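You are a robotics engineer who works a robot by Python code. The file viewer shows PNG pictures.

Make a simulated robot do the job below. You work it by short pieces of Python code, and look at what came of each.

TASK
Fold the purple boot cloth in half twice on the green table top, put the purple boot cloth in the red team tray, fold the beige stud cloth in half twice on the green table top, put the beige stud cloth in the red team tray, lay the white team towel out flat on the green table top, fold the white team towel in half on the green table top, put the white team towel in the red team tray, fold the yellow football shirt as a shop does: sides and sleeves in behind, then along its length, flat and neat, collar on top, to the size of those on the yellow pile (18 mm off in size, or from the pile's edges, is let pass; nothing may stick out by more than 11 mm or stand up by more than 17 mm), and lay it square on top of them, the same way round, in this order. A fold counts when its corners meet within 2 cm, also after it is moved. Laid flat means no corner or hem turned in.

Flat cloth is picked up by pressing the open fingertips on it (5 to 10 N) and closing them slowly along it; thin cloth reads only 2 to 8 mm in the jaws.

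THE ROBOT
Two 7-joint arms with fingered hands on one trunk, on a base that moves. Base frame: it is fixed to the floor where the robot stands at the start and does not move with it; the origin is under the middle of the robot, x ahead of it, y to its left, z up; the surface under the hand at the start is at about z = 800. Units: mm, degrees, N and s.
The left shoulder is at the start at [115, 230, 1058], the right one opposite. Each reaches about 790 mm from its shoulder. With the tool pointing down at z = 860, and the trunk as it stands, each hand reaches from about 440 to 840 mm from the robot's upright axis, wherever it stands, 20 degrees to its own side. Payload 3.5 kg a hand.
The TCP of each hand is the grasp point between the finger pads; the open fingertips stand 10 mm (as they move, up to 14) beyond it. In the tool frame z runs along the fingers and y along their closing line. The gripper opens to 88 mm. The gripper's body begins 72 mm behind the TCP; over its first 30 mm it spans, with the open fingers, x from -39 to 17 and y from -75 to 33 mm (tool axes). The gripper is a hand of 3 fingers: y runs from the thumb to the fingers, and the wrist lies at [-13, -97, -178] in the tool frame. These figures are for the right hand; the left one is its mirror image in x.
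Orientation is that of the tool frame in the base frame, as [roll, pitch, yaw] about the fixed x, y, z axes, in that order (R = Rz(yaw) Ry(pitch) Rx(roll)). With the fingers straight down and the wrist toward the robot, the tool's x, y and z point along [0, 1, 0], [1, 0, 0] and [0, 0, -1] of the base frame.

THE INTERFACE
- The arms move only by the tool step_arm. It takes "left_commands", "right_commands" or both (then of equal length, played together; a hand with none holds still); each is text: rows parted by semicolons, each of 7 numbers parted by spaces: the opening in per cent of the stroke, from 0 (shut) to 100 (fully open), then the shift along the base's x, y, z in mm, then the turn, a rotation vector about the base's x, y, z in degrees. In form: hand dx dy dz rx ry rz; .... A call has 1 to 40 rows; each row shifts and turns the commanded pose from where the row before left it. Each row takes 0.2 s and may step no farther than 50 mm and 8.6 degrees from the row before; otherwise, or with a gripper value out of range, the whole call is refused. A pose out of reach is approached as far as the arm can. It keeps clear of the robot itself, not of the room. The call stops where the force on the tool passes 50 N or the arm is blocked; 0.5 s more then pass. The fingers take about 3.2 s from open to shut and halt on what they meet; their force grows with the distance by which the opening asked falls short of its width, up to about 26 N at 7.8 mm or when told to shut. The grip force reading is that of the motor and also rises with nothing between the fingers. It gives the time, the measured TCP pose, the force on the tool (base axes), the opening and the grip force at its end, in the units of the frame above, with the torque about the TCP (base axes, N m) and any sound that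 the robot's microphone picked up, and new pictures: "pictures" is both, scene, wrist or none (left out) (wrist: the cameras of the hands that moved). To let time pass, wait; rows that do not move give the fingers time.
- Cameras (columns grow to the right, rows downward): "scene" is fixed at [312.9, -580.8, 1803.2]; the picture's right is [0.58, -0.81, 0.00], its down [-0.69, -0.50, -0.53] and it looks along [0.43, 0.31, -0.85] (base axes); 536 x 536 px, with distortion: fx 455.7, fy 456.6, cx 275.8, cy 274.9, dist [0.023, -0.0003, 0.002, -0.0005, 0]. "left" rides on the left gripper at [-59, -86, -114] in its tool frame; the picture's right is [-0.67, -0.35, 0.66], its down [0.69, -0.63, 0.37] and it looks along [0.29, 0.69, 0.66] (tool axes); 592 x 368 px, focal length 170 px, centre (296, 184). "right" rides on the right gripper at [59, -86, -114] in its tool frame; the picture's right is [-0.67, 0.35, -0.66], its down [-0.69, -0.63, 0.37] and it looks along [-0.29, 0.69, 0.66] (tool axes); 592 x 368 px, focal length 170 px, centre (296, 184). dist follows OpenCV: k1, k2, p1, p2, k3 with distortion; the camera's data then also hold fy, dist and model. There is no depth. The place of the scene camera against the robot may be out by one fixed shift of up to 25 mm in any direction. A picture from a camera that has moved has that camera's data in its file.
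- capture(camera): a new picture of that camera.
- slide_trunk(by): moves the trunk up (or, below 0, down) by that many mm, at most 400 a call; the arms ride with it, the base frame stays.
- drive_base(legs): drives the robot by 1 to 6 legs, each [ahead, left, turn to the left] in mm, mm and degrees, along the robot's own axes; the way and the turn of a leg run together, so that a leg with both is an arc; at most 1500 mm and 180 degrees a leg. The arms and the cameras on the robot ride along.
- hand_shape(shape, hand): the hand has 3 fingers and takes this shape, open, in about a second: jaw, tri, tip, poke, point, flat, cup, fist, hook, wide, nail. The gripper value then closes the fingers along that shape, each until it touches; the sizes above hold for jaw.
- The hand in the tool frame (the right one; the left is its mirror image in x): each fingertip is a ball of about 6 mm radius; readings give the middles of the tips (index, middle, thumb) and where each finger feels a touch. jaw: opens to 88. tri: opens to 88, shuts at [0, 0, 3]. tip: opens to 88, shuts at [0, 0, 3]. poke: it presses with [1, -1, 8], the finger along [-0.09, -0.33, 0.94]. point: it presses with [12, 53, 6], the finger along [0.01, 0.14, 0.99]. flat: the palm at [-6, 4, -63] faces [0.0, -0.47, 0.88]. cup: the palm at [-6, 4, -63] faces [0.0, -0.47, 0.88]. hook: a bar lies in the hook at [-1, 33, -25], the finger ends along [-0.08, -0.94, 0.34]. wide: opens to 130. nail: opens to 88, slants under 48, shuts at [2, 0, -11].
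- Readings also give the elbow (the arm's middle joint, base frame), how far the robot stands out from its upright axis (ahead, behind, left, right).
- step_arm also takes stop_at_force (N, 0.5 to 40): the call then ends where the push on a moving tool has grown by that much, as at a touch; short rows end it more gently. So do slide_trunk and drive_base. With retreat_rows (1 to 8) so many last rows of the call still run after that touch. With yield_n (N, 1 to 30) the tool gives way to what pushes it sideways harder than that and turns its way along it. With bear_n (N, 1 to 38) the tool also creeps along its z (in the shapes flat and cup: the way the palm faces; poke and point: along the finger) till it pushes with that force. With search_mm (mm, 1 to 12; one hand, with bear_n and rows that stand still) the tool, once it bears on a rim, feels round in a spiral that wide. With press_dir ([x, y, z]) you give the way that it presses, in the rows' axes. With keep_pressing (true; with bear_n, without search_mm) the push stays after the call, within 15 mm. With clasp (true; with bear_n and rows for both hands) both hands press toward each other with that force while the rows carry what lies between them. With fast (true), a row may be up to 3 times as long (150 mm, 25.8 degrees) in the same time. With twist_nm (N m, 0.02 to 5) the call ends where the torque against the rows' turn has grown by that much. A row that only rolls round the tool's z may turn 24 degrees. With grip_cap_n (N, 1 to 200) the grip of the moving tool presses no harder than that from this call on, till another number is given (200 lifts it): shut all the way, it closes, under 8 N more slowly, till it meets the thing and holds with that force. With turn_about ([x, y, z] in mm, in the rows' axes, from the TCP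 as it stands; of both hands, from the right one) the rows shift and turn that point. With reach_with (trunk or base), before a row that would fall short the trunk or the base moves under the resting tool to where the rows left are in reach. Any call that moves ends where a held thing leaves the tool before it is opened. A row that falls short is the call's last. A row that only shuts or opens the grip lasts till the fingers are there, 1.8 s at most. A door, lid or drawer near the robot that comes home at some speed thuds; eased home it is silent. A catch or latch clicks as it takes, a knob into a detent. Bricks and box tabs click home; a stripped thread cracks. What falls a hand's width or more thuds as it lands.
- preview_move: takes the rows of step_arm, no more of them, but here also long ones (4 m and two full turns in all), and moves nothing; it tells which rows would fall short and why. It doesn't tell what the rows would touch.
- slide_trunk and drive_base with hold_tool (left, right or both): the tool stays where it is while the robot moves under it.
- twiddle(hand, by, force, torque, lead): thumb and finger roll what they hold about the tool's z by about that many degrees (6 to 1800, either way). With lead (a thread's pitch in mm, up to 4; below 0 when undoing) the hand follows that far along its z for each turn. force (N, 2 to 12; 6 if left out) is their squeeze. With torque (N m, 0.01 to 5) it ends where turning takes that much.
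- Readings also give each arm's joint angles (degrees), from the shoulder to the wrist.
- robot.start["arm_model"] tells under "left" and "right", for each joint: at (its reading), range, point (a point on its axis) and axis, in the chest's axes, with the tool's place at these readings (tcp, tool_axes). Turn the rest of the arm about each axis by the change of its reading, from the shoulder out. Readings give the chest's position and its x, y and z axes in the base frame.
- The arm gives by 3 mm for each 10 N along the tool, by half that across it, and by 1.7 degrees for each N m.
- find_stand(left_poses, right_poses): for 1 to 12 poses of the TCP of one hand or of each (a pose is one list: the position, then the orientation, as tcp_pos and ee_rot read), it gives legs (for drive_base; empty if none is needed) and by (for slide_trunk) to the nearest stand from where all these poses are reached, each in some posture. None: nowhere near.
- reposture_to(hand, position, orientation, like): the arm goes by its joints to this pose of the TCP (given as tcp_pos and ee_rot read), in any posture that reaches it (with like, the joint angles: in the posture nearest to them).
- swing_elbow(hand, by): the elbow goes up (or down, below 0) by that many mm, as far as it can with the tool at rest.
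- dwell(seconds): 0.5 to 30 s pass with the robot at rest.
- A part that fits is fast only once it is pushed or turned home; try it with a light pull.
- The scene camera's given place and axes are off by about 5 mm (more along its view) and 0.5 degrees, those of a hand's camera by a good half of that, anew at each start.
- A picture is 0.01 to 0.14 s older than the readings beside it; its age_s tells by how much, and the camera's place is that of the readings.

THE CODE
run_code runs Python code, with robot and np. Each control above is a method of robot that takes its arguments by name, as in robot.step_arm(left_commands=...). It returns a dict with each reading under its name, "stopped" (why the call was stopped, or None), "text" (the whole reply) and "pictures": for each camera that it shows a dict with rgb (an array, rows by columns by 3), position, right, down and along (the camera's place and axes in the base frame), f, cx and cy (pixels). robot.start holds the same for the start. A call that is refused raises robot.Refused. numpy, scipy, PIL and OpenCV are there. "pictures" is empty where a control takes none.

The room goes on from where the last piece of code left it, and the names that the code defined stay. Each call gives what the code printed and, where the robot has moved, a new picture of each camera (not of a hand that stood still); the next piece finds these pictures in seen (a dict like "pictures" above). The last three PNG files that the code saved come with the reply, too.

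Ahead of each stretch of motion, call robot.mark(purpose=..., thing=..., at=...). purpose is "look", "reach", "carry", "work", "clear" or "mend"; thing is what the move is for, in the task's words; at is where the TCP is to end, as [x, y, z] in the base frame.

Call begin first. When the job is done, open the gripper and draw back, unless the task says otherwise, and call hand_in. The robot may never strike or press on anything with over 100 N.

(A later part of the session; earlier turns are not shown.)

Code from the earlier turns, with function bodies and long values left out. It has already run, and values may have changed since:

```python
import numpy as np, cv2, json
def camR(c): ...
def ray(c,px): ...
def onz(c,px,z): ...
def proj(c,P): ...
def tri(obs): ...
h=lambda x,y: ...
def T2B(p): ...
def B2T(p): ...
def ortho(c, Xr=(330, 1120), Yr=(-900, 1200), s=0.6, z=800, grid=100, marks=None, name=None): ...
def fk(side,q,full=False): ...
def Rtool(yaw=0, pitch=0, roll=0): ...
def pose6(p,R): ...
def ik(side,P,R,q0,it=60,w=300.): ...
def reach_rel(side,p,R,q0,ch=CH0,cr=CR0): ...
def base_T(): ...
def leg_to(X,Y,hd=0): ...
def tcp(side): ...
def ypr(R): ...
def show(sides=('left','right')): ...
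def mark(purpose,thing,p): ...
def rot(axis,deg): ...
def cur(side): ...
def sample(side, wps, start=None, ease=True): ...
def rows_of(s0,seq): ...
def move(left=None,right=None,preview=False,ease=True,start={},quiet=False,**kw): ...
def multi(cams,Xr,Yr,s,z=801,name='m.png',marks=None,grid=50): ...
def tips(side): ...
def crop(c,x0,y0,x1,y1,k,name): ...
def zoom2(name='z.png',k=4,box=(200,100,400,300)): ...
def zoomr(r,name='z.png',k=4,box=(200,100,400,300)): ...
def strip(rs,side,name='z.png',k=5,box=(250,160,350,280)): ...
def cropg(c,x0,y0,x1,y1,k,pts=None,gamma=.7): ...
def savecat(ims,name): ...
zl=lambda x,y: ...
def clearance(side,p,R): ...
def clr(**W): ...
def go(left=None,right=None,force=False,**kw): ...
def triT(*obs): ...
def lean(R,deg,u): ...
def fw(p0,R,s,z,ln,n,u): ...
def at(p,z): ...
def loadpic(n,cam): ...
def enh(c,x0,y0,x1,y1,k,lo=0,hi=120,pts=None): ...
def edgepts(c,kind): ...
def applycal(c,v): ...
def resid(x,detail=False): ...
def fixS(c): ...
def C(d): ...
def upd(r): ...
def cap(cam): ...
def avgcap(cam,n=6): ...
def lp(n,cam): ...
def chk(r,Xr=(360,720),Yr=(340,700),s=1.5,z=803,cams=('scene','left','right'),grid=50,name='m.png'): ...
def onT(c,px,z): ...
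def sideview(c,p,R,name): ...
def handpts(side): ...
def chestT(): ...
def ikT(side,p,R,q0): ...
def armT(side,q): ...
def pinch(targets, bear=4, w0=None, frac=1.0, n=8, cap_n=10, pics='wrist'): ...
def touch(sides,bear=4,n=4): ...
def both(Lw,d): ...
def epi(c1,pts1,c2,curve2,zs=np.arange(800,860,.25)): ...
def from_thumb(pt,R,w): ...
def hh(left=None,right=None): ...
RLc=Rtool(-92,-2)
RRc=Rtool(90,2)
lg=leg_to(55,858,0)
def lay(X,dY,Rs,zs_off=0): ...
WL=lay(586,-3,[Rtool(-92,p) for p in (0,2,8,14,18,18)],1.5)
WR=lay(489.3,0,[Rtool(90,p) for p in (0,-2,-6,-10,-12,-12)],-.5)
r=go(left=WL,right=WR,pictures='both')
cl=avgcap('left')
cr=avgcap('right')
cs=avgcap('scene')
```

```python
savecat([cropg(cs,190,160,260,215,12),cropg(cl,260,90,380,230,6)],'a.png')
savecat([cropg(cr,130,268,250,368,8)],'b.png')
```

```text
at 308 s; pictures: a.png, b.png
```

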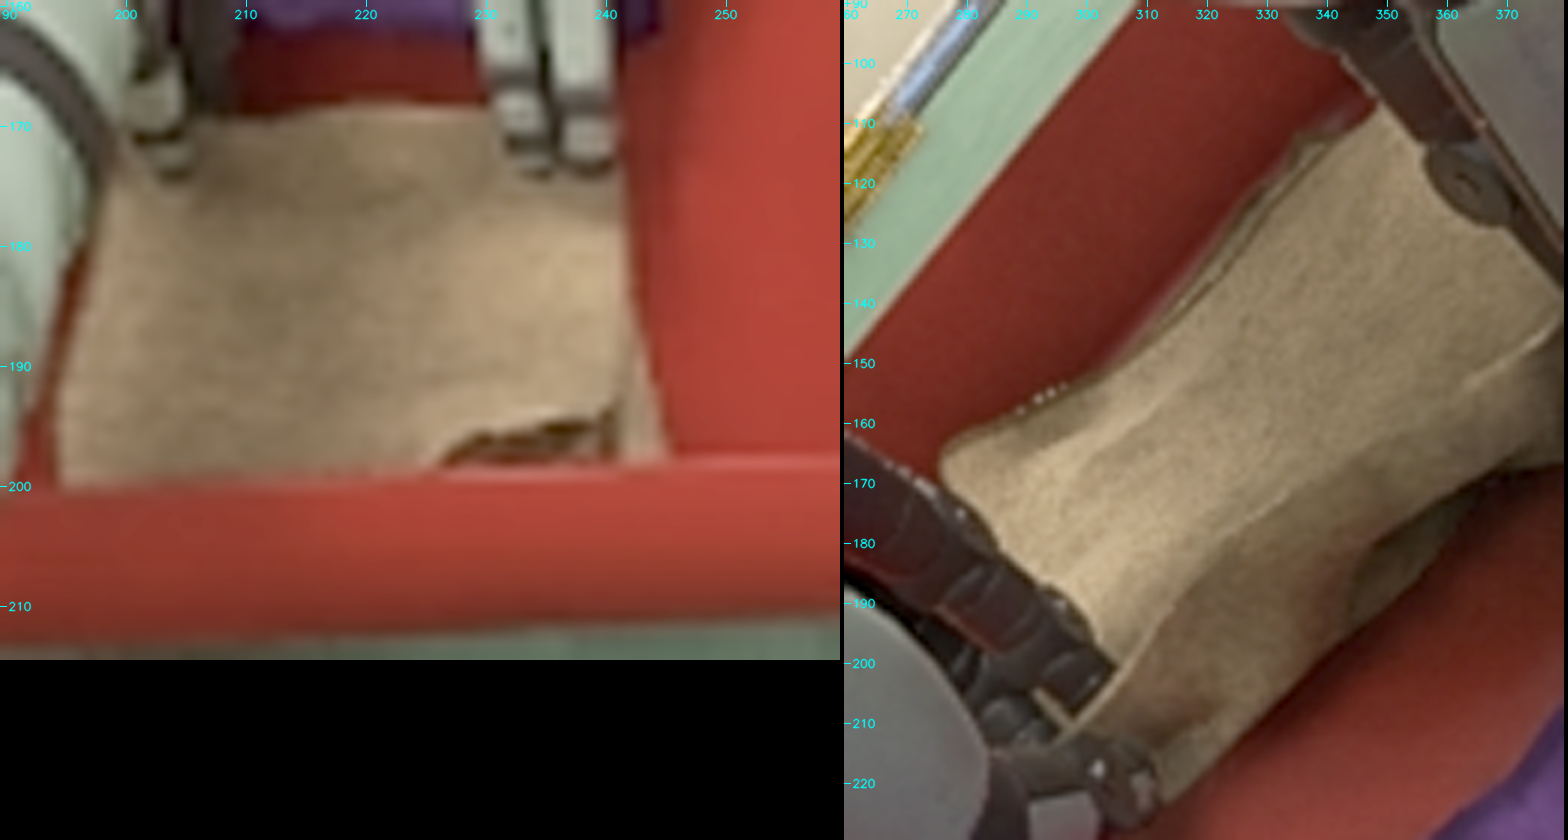

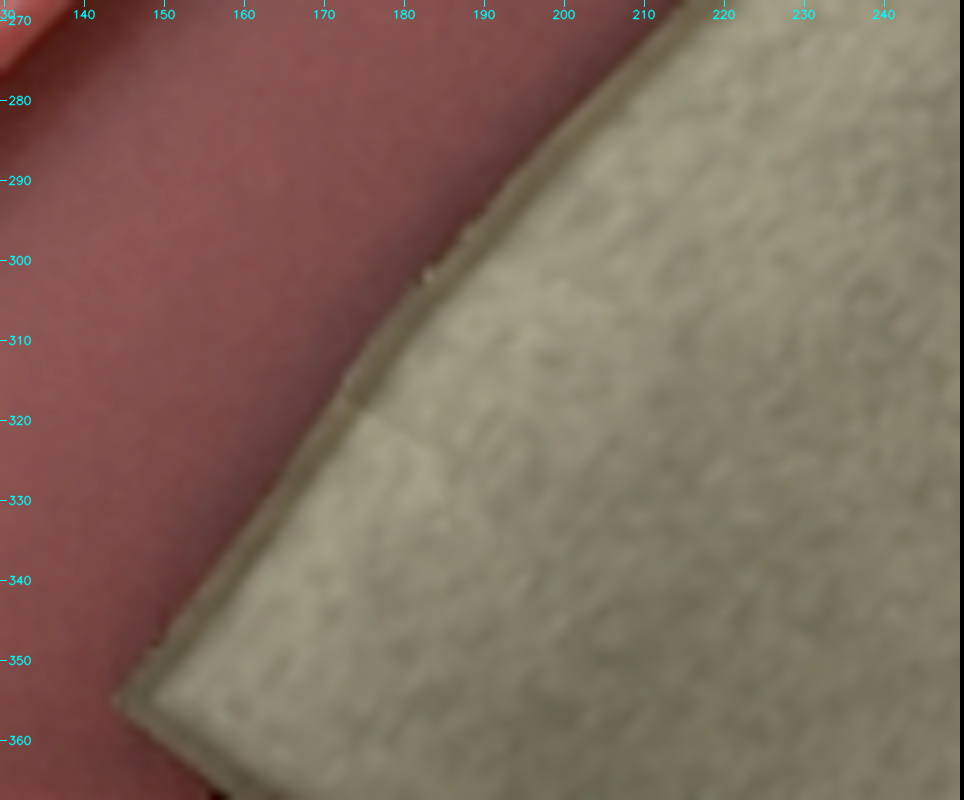

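```python
mark('clear','beige stud cloth',[500,790,885])
pl,Rl_=tcp('left');pr,Rr_=tcp('right')
WL=[(5,None,None,14),(3,pl+[0,14,9],Rtool(-92,10),14),(3,pl+[0,18,45],Rtool(-90,8),14),(4,[590,900,890],Rtool(-85,8),14)]
WR=[(5,None,None,14),(3,pr+[0,14,10],Rtool(90,-6),14),(3,pr+[0,10,46],Rtool(90,0),14),(4,[500,790,885],Rtool(84,4),14)]
hh(WL,WR)
r=go(left=WL,right=WR,pictures='both')
cl=avgcap('left');cr=avgcap('right');cs=avgcap('scene')
savecat([cv2.resize(c['rgb'],None,fx=1.6,fy=1.6,interpolation=cv2.INTER_CUBIC) for c in (cl,cr)],'a.png')
multi([cs,cl,cr],(430,670),(690,960),2.3,z=810,marks=list(tips('left'))+list(tips('right')))
```

```text
hand-hand (46.2, 7)
left clearance (35.7, 'table4')
right clearance (23.1, 'table5')
left 15 rows, max step [14.4  2.7]
right 15 rows, max step [30.6  2. ]
t 312.2 stopped None base [ 6.220e+01  8.632e+02 -8.000e-01] chest z 1119.3
  left [590.3 899.7 889.6] ypr [-85.2   7.9  -0. ] w 14.0 gf 0.0 F [1.9 1.2 0.8] q [87, 53, -82, 92, 132, -46, -33]
  right [499.9 789.  884.8] ypr [84.1  4.   0.2] w 14.8 gf 0.1 F [-0.5  0.5  1.2] q [60, 54, -49, 114, 107, -70, -2]
  >> ["left joints allow a turn about the tool's z of: [90.0, -20.0]", "right joints allow a turn about the tool's z of: [110.0, -240.0]"]
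at 312 s; pictures: scene, right, left, a.png, m.png
```

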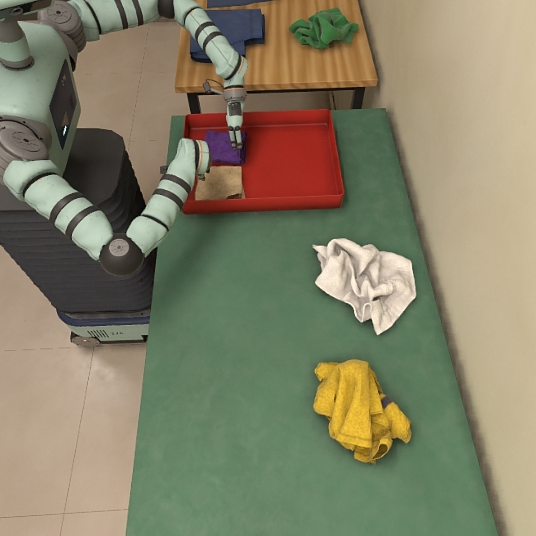

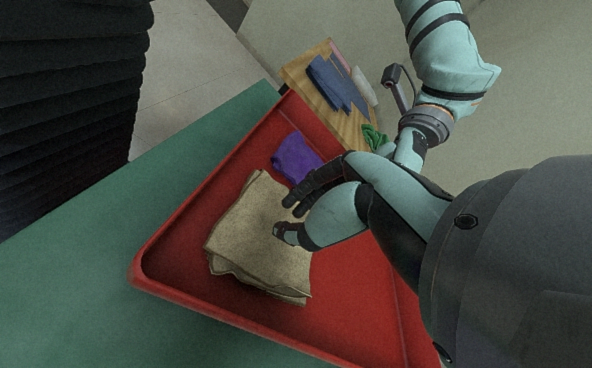

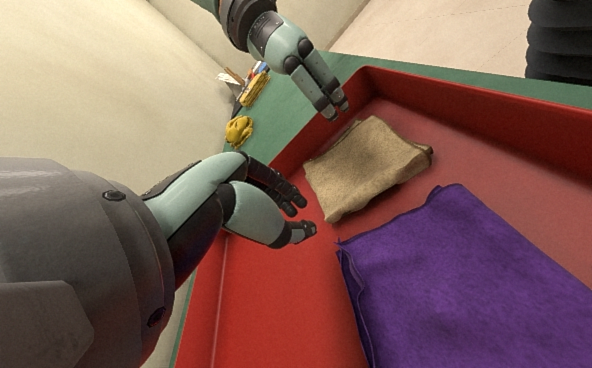

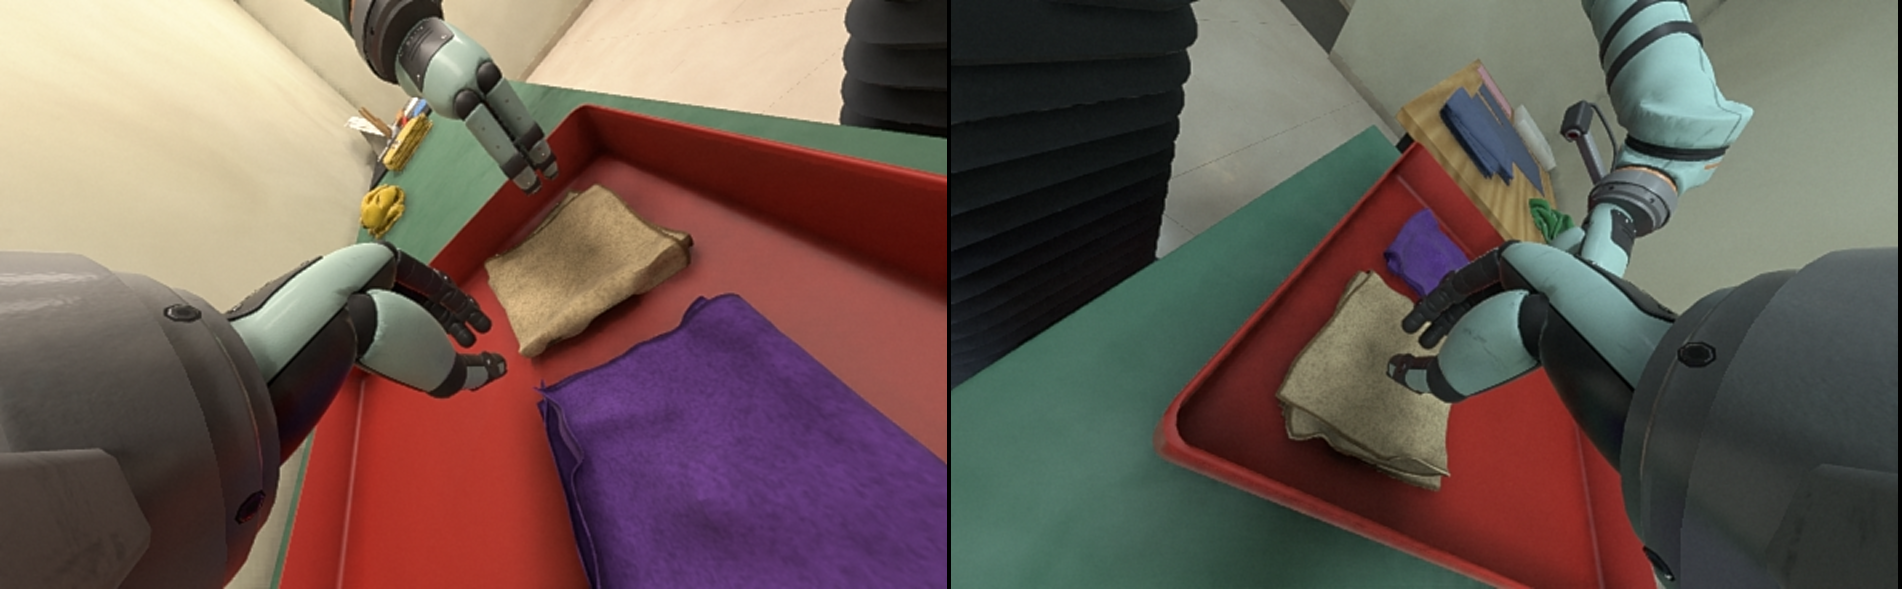

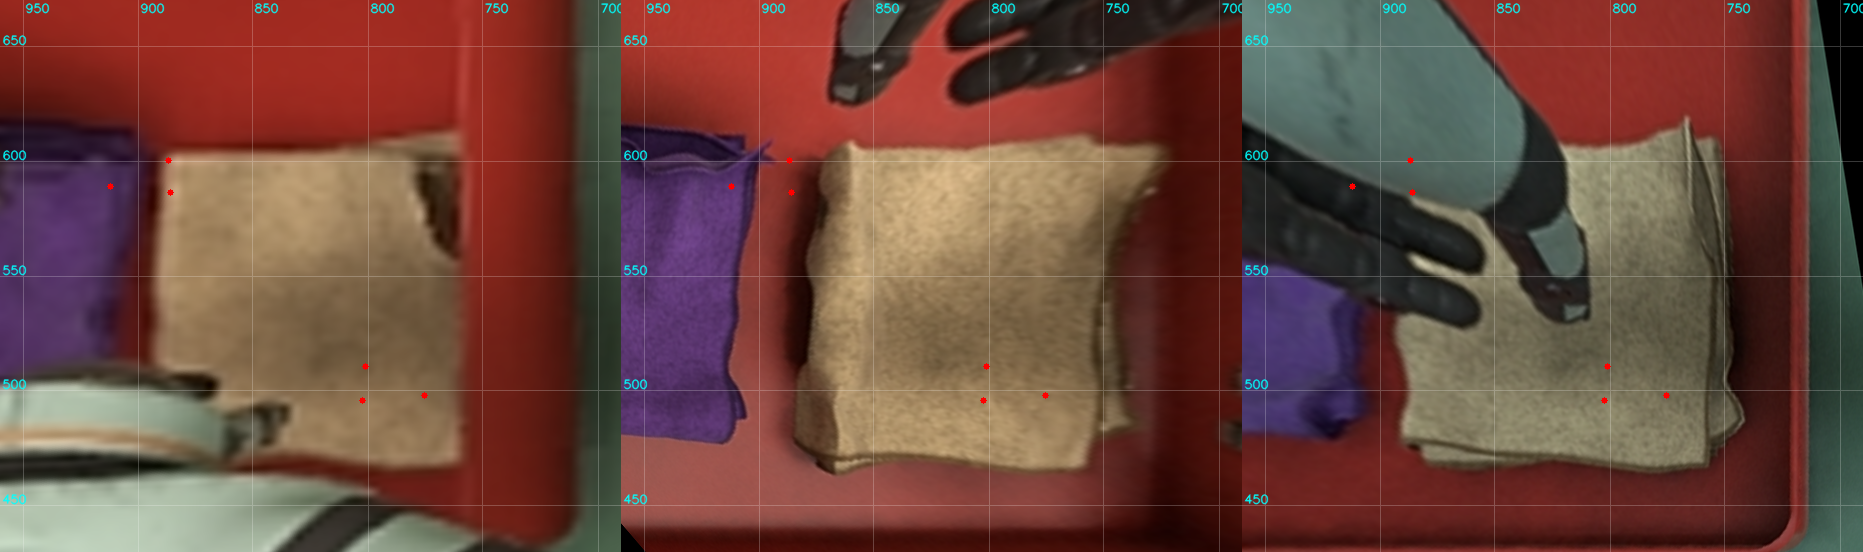

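```python
savecat([cropg(cr,195,230,320,315,10,gamma=.6)],'a.png')
savecat([cropg(cl,290,100,400,200,8,gamma=.6),cropg(cl,325,225,375,300,10,gamma=.45)],'b.png')
```

```text
at 312 s; pictures: a.png, b.png
```

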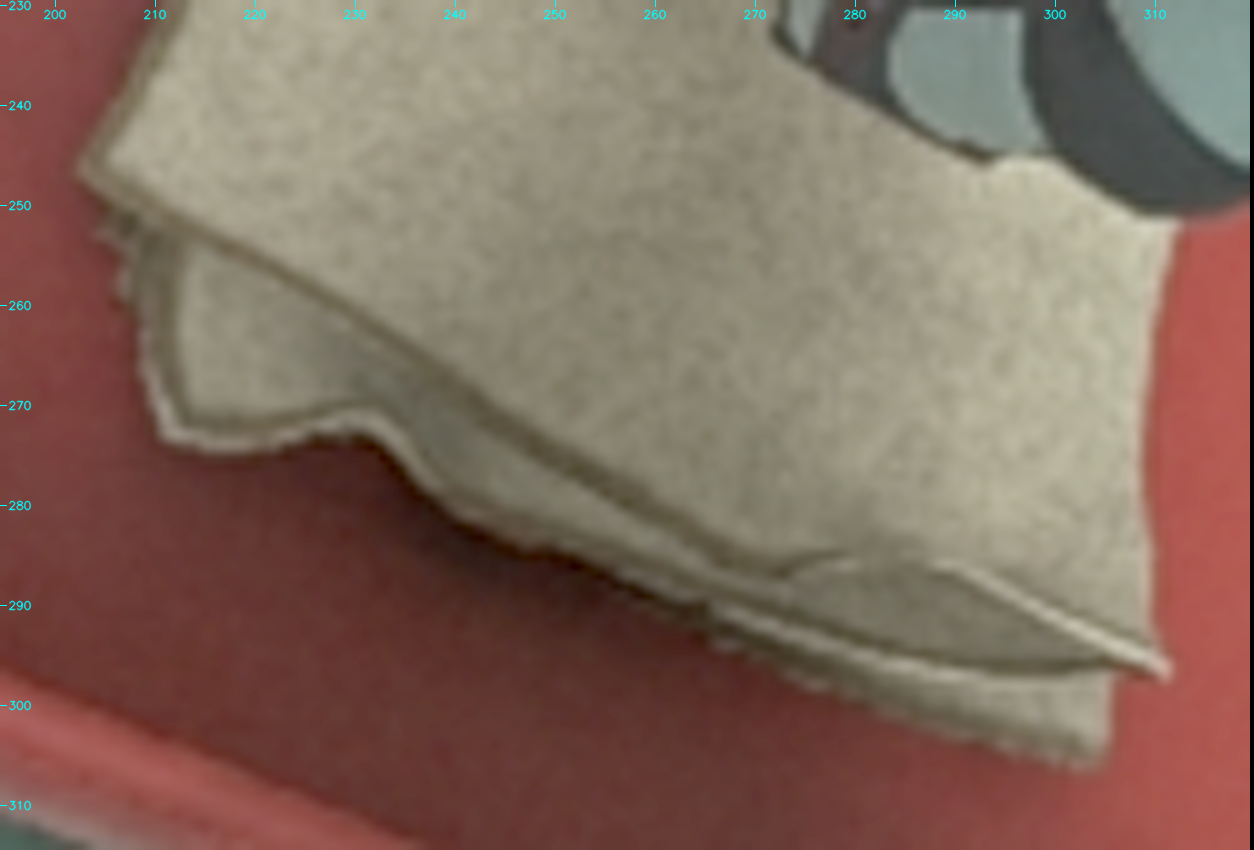

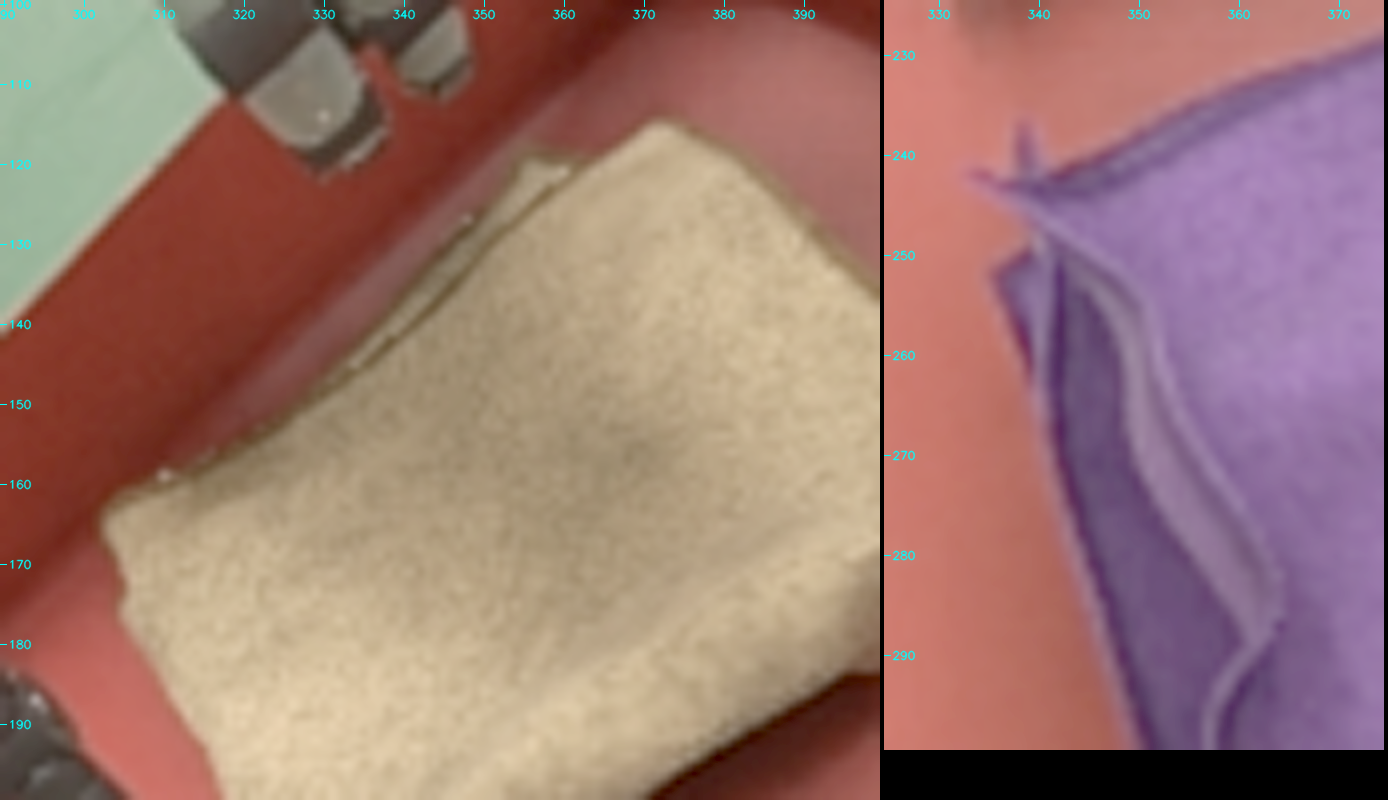

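```python
print('c4',triT((cl,(372.5,114.5)),(cr,(202,247))))
print('c3',triT((cl,(355.5,117.5)),(cr,(210.5,273.5))))
print('c1?',onT(cr,(204,253),804.5),'c2?',onT(cr,(206.5,259),807))
print('upper spine',triT((cl,(302,163)),(cr,(311.5,297))), 'lower',onT(cr,(305,306.5),805))
print('hem3',[onT(cr,p,812).round(0) for p in [(231,271),(240,281),(265,289)]])
```

```text
c4 ([466.5, 757.6, 808.6], [[-0.5, 0.3], [-0.6, -0.6]])
c3 ([484.8, 740.3, 814.4], [[-0.4, 0.2], [-0.5, -0.5]])
c1? [[472.7 754.8 804.5]] c2? [[477.3 750.7 807. ]]
upper spine ([594.5, 757.9, 834.3], [[-0.1, 0.0], [-0.1, -0.1]]) lower [[615.4 754.3 805. ]]
hem3 [array([[503., 750., 812.]]), array([[516., 746., 812.]]), array([[546., 750., 812.]])]
at 312 s; pictures: none, as the robot has not moved
```

```python
savecat([cropg(cl,360,105,450,195,10,gamma=.55),cropg(cr,195,160,285,250,10,gamma=.55)],'a.png')
savecat([cropg(cl,295,140,445,230,8,gamma=.55)],'b.png')
savecat([cropg(cs,190,125,255,205,12,gamma=.6)],'c.png')
```

```text
at 312 s; pictures: a.png, b.png, c.png
```

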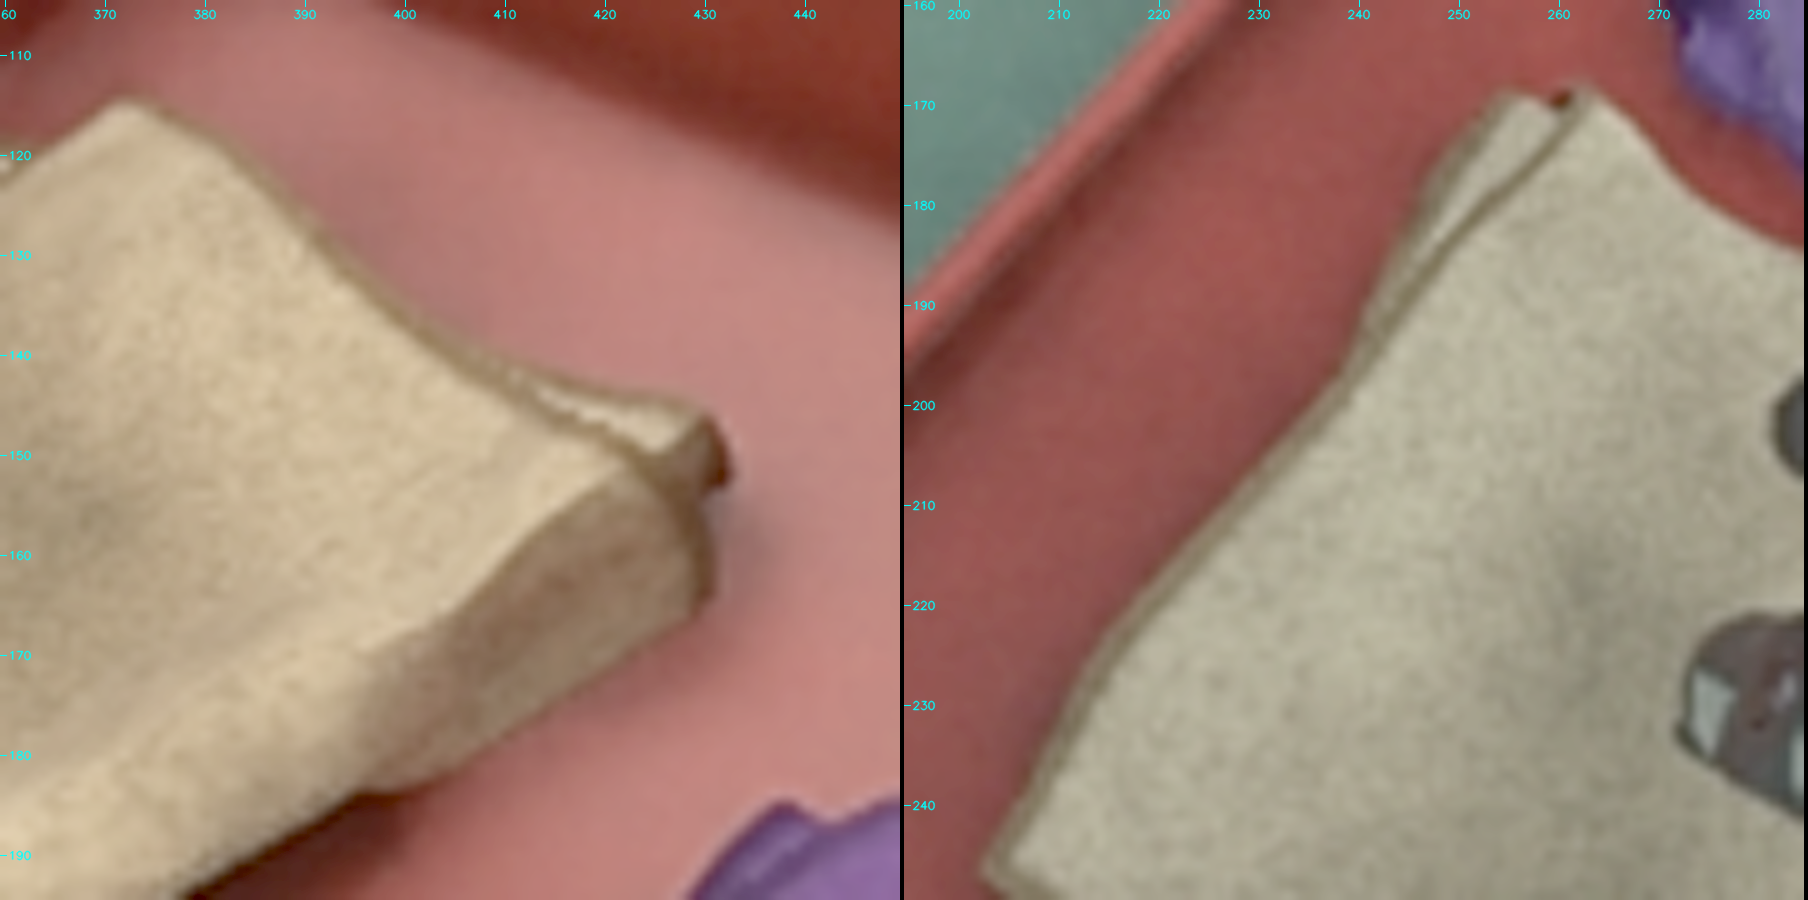

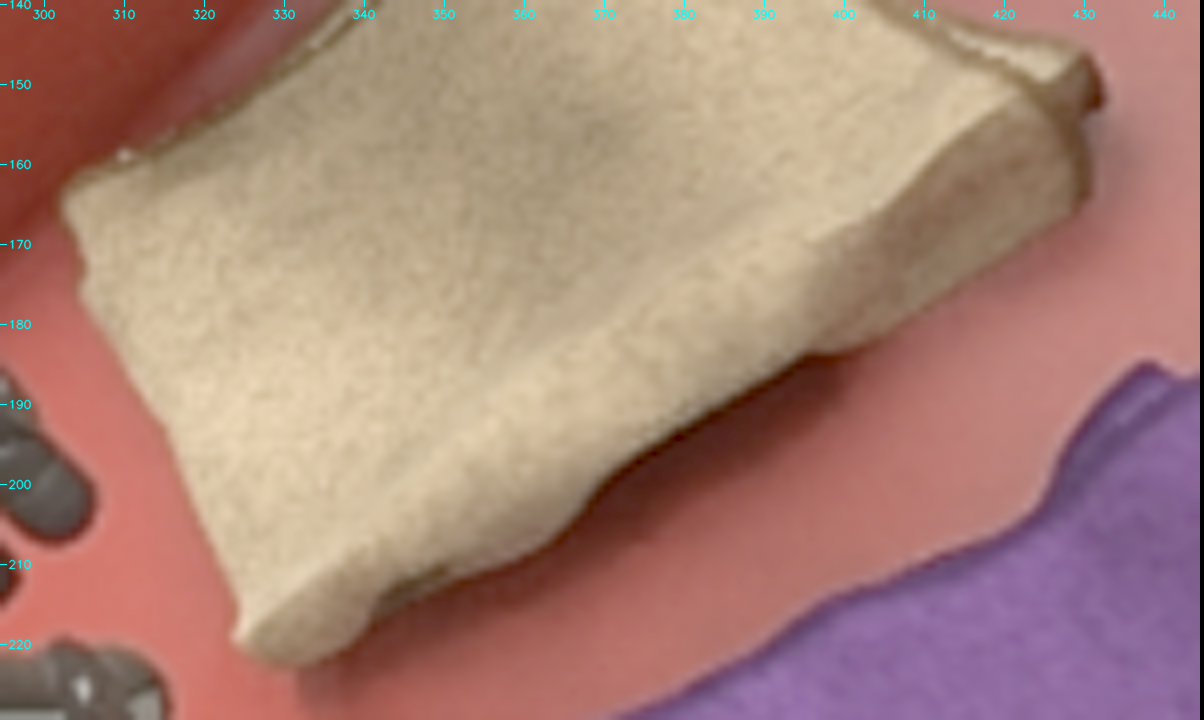

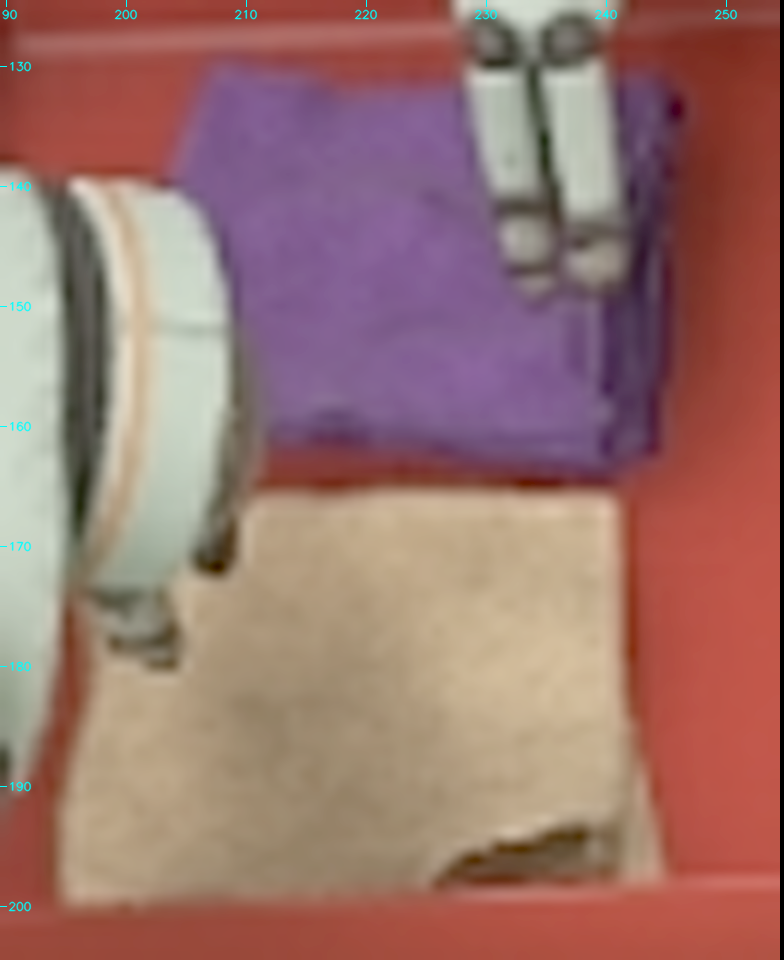

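```python
def from_tip(pt,R,w,k,side):
    sx=1 if side=='right' else -1
    off={'index':[5*sx,w/2+6.5,3.3],'middle':[-9*sx,w/2+6,3.1],'thumb':[0,-(w/2+6),2.6]}[k]
    return np.array(pt,float)-R@np.array(off)
Rm=lean(Rtool(80,-21),8,np.array([1.,0,0]))
WR=[(5,from_tip([469,763,850],Rm,3,'middle','right'),Rm,3),(6,from_tip([469,762.5,810.5],Rm,3,'middle','right'),Rm,3),(5,from_tip([483,753.5,812],Rm,3,'middle','right'),Rm,3)]
Rl=Rtool(-88,4)
WL=[(4,[588,866,850],Rl,14),(4,[588,858,815.5],Rl,14)]
hh(WL,WR);clr(left=WL,right=WR)
for w in WR:
    print([ (np.round(w[1]+w[2]@np.array(a)).astype(int).tolist(),b) for a,b in handpts('right')])
p=move(left=WL,right=WR,preview=True)
```

```text
hand-hand (78.2, 0)
left clearance (31.8, 'table5')
right clearance (7.6, 'trayR4')
[([415, 730, 1002], 24), ([496, 730, 1055], 48), ([486, 749, 978], 32), ([474, 752, 920], 14), ([464, 743, 904], 10), ([471, 799, 868], 12), ([480, 806, 908], 14)]
[([415, 730, 962], 24), ([496, 730, 1015], 48), ([486, 748, 938], 32), ([474, 752, 880], 14), ([464, 742, 864], 10), ([471, 798, 828], 12), ([480, 805, 868], 14)]
[([429, 721, 964], 24), ([510, 721, 1017], 48), ([500, 739, 940], 32), ([488, 743, 882], 14), ([478, 733, 866], 10), ([485, 789, 830], 12), ([494, 796, 870], 14)]
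left 8 rows, max step [17.3  1.2]
right 16 rows, max step [16.3  5.5]
every row is in reach
left fingertips at the last pose, as now bent (base frame): [[1024.0, 69.0, 812.0], [1033.0, 58.0, 813.0], [1047.0, 82.0, 812.0]]
right fingertips at the last pose, as now bent (base frame): [[888.0, 106.0, 811.0], [895.0, 94.0, 810.0], [870.0, 89.0, 822.0]]
at 312 s; pictures: scene
```

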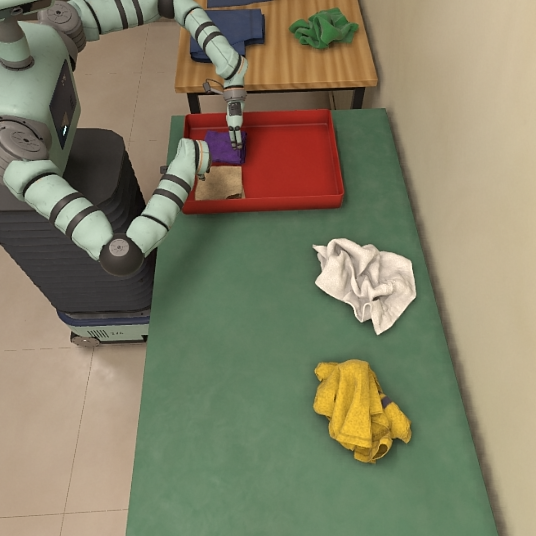

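```python
WR=[(5,from_tip([469,763,850],Rm,3,'middle','right'),Rm,3),(6,from_tip([469.5,762.5,810.0],Rm,3,'middle','right'),Rm,3),(1,None,None,3),(5,from_tip([483,753.5,811.8],Rm,3,'middle','right'),Rm,3)]
mark('mend','beige stud cloth',WR[-1][1])
r=go(left=WL,right=WR,pictures='both')
print(tips('right').round(1))
cl=avgcap('left');cr=avgcap('right');cs=avgcap('scene')
savecat([cropg(cl,290,90,450,250,5,gamma=.6),cropg(cr,220,160,380,320,5,gamma=.6)],'a.png')
```

```text
left clearance (31.8, 'table5')
right clearance (7.5, 'trayR4')
left 8 rows, max step [17.3  1.2]
right 17 rows, max step [16.3  5.5]
t 316.0 stopped None base [ 6.220e+01  8.632e+02 -8.000e-01] chest z 1119.0
  left [587.6 857.3 816.8] ypr [-88.1   3.9   0.3] w 10.9 gf 2.5 F [ 1.3 -0.5  4.2] q [85, 41, -86, 82, 126, -44, -35]
  right [473.5 750.3 819.7] ypr [ 83.4 -22.2   8.6] w 3.5 gf 0.1 F [-1.1  0.4  4.4] q [70, 50, -67, 108, 110, -87, 15]
  >> ["left joints allow a turn about the tool's z of: [80.0, -20.0]", "right joints allow a turn about the tool's z of: [130.0, -70.0]"]
[[468.7 755.9 814.2]
 [483.1 754.8 811.9]
 [472.1 742.2 820.5]]
at 316 s; pictures: scene, right, left, a.png
```

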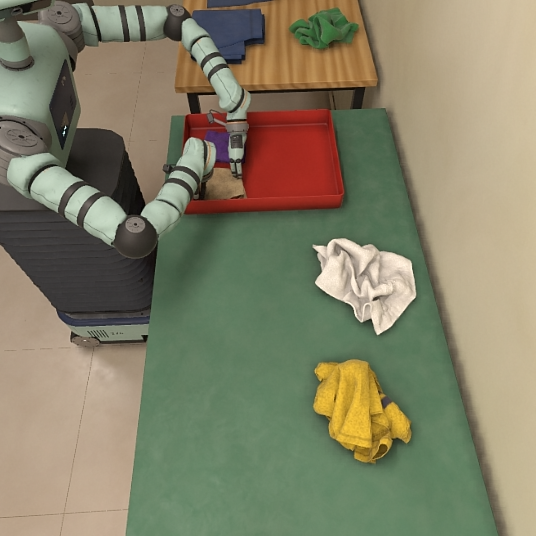

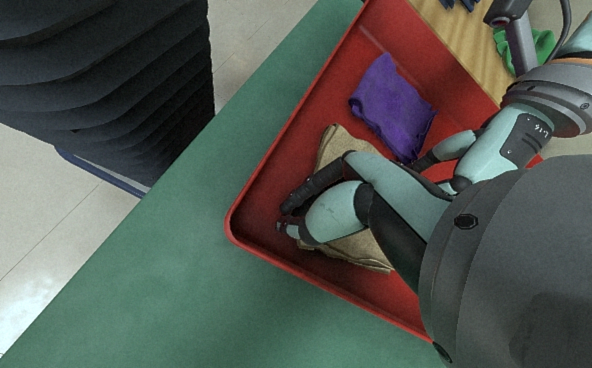

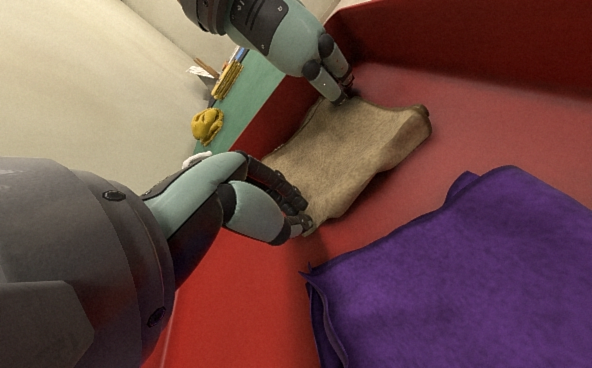

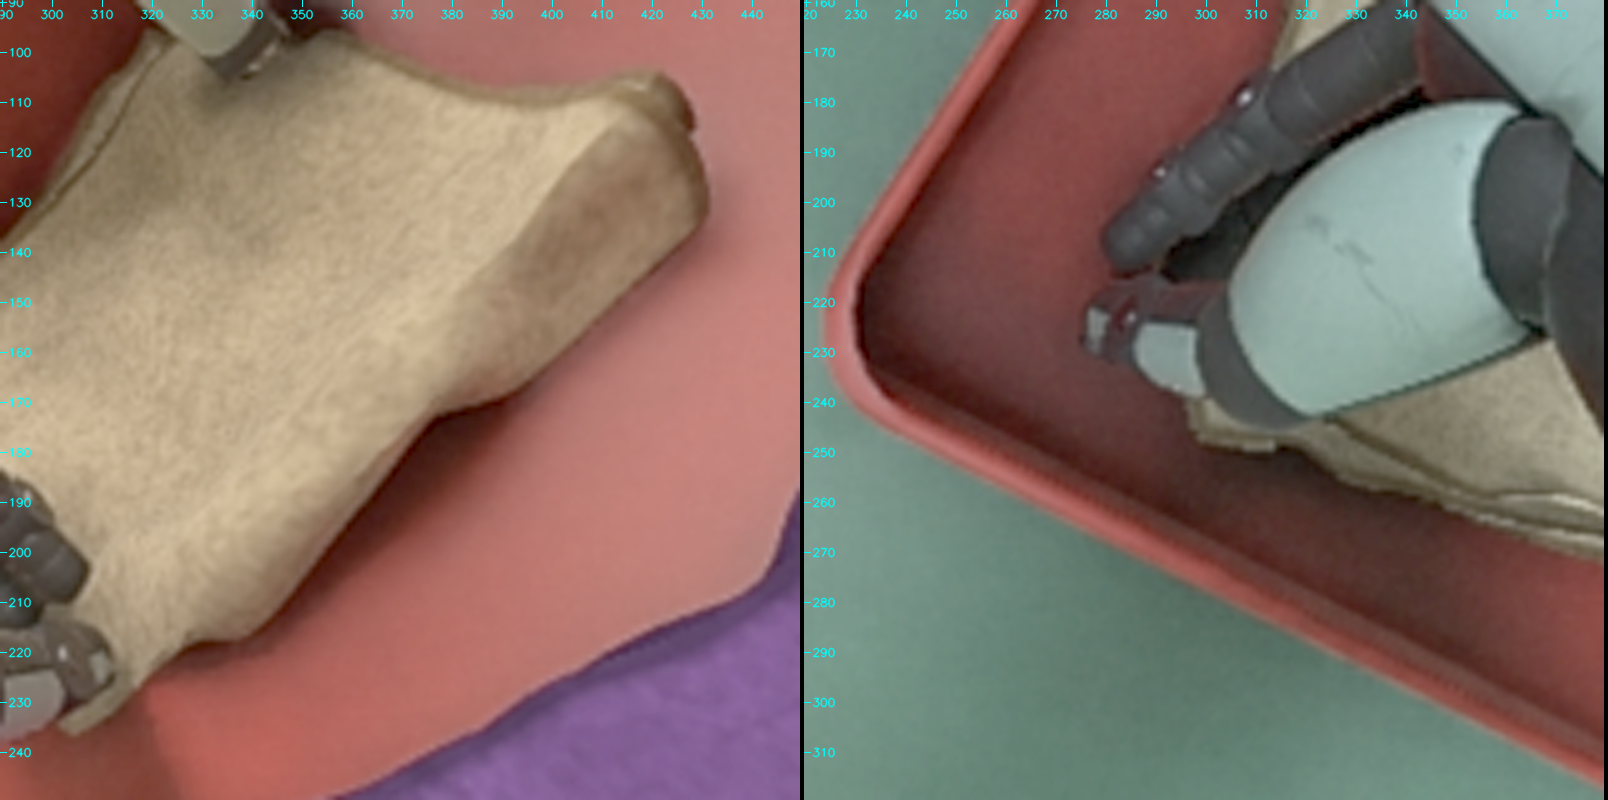

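```python
print(onT(cr,(298,247.5),813),onT(cr,(390,272),805),onT(cr,(324,243),813))
multi([cs,cl,cr],(430,670),(690,960),2.3,z=810,marks=list(tips('left'))+list(tips('right')))
```

```text
[[498.5 731.3 813. ]] [[620.1 756.5 805. ]] [[521.3 746.3 813. ]]
at 316 s; pictures: m.png
```

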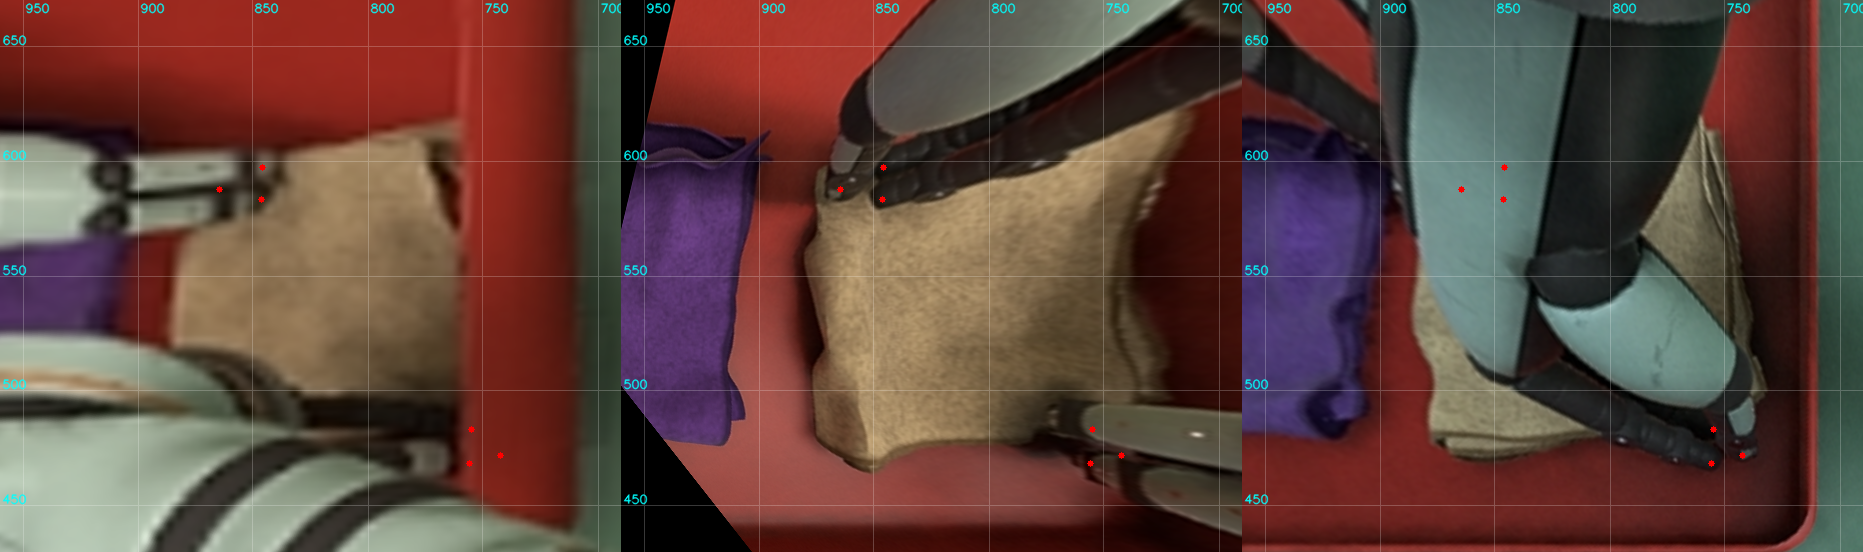

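```python
pl,Rl_=tcp('left');pr,Rr_=tcp('right')
mark('mend','beige stud cloth',pr+[20,20,0])
r=go(left=[(6,pl+[33,8,-.8],None,None)],right=[(6,pr+[20,19.5,-.5],None,None)],quiet=True)
Rq=Rtool(-32,20)
WL=[(3,tcp('left')[0]+[-4,4,40],Rtool(-80,8),30),(7,from_thumb([503,858,850],Rq,40),Rq,40)]
hh(WL,None)
r=go(left=WL,pictures='both')
print(tips('left').round(1),tips('right').round(1))
cl=avgcap('left');cr=avgcap('right');cs=avgcap('scene')
savecat([cropg(cl,270,130,430,290,5,gamma=.6),cropg(cr,260,100,420,280,5,gamma=.6)],'a.png')
multi([cs,cl,cr],(450,690),(690,960),2.3,z=815,marks=list(tips('left'))+list(tips('right')))
```

```text
left clearance (32.3, 'table5')
right clearance (10.1, 'trayR4')
  >> ["left joints allow a turn about the tool's z of: [50.0, -20.0]", "right joints allow a turn about the tool's z of: [130.0, -70.0]"]
hand-hand (1.9, 9)
left clearance (44.3, 'table5')
left 10 rows, max step [20.   7.1]
t 320.5 stopped None base [ 6.220e+01  8.632e+02 -8.000e-01] chest z 1118.5
  left [523.5 846.4 858.9] ypr [-32.   20.   -0.2] w 39.0 gf 0.0 F [-0.6  1.3  1.5] q [54, 38, -60, 125, 34, -83, 83]
  >> ["left joints allow a turn about the tool's z of: [60.0, -70.0]"]
[[542.7 828.  865.8]
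 [550.4 841.2 864.4]
 [504.2 859.6 847.4]] [[488.9 775.3 813.9]
 [503.3 774.5 811.4]
 [492.4 761.6 820.2]]
at 321 s; pictures: scene, right, left, a.png, m.png
```

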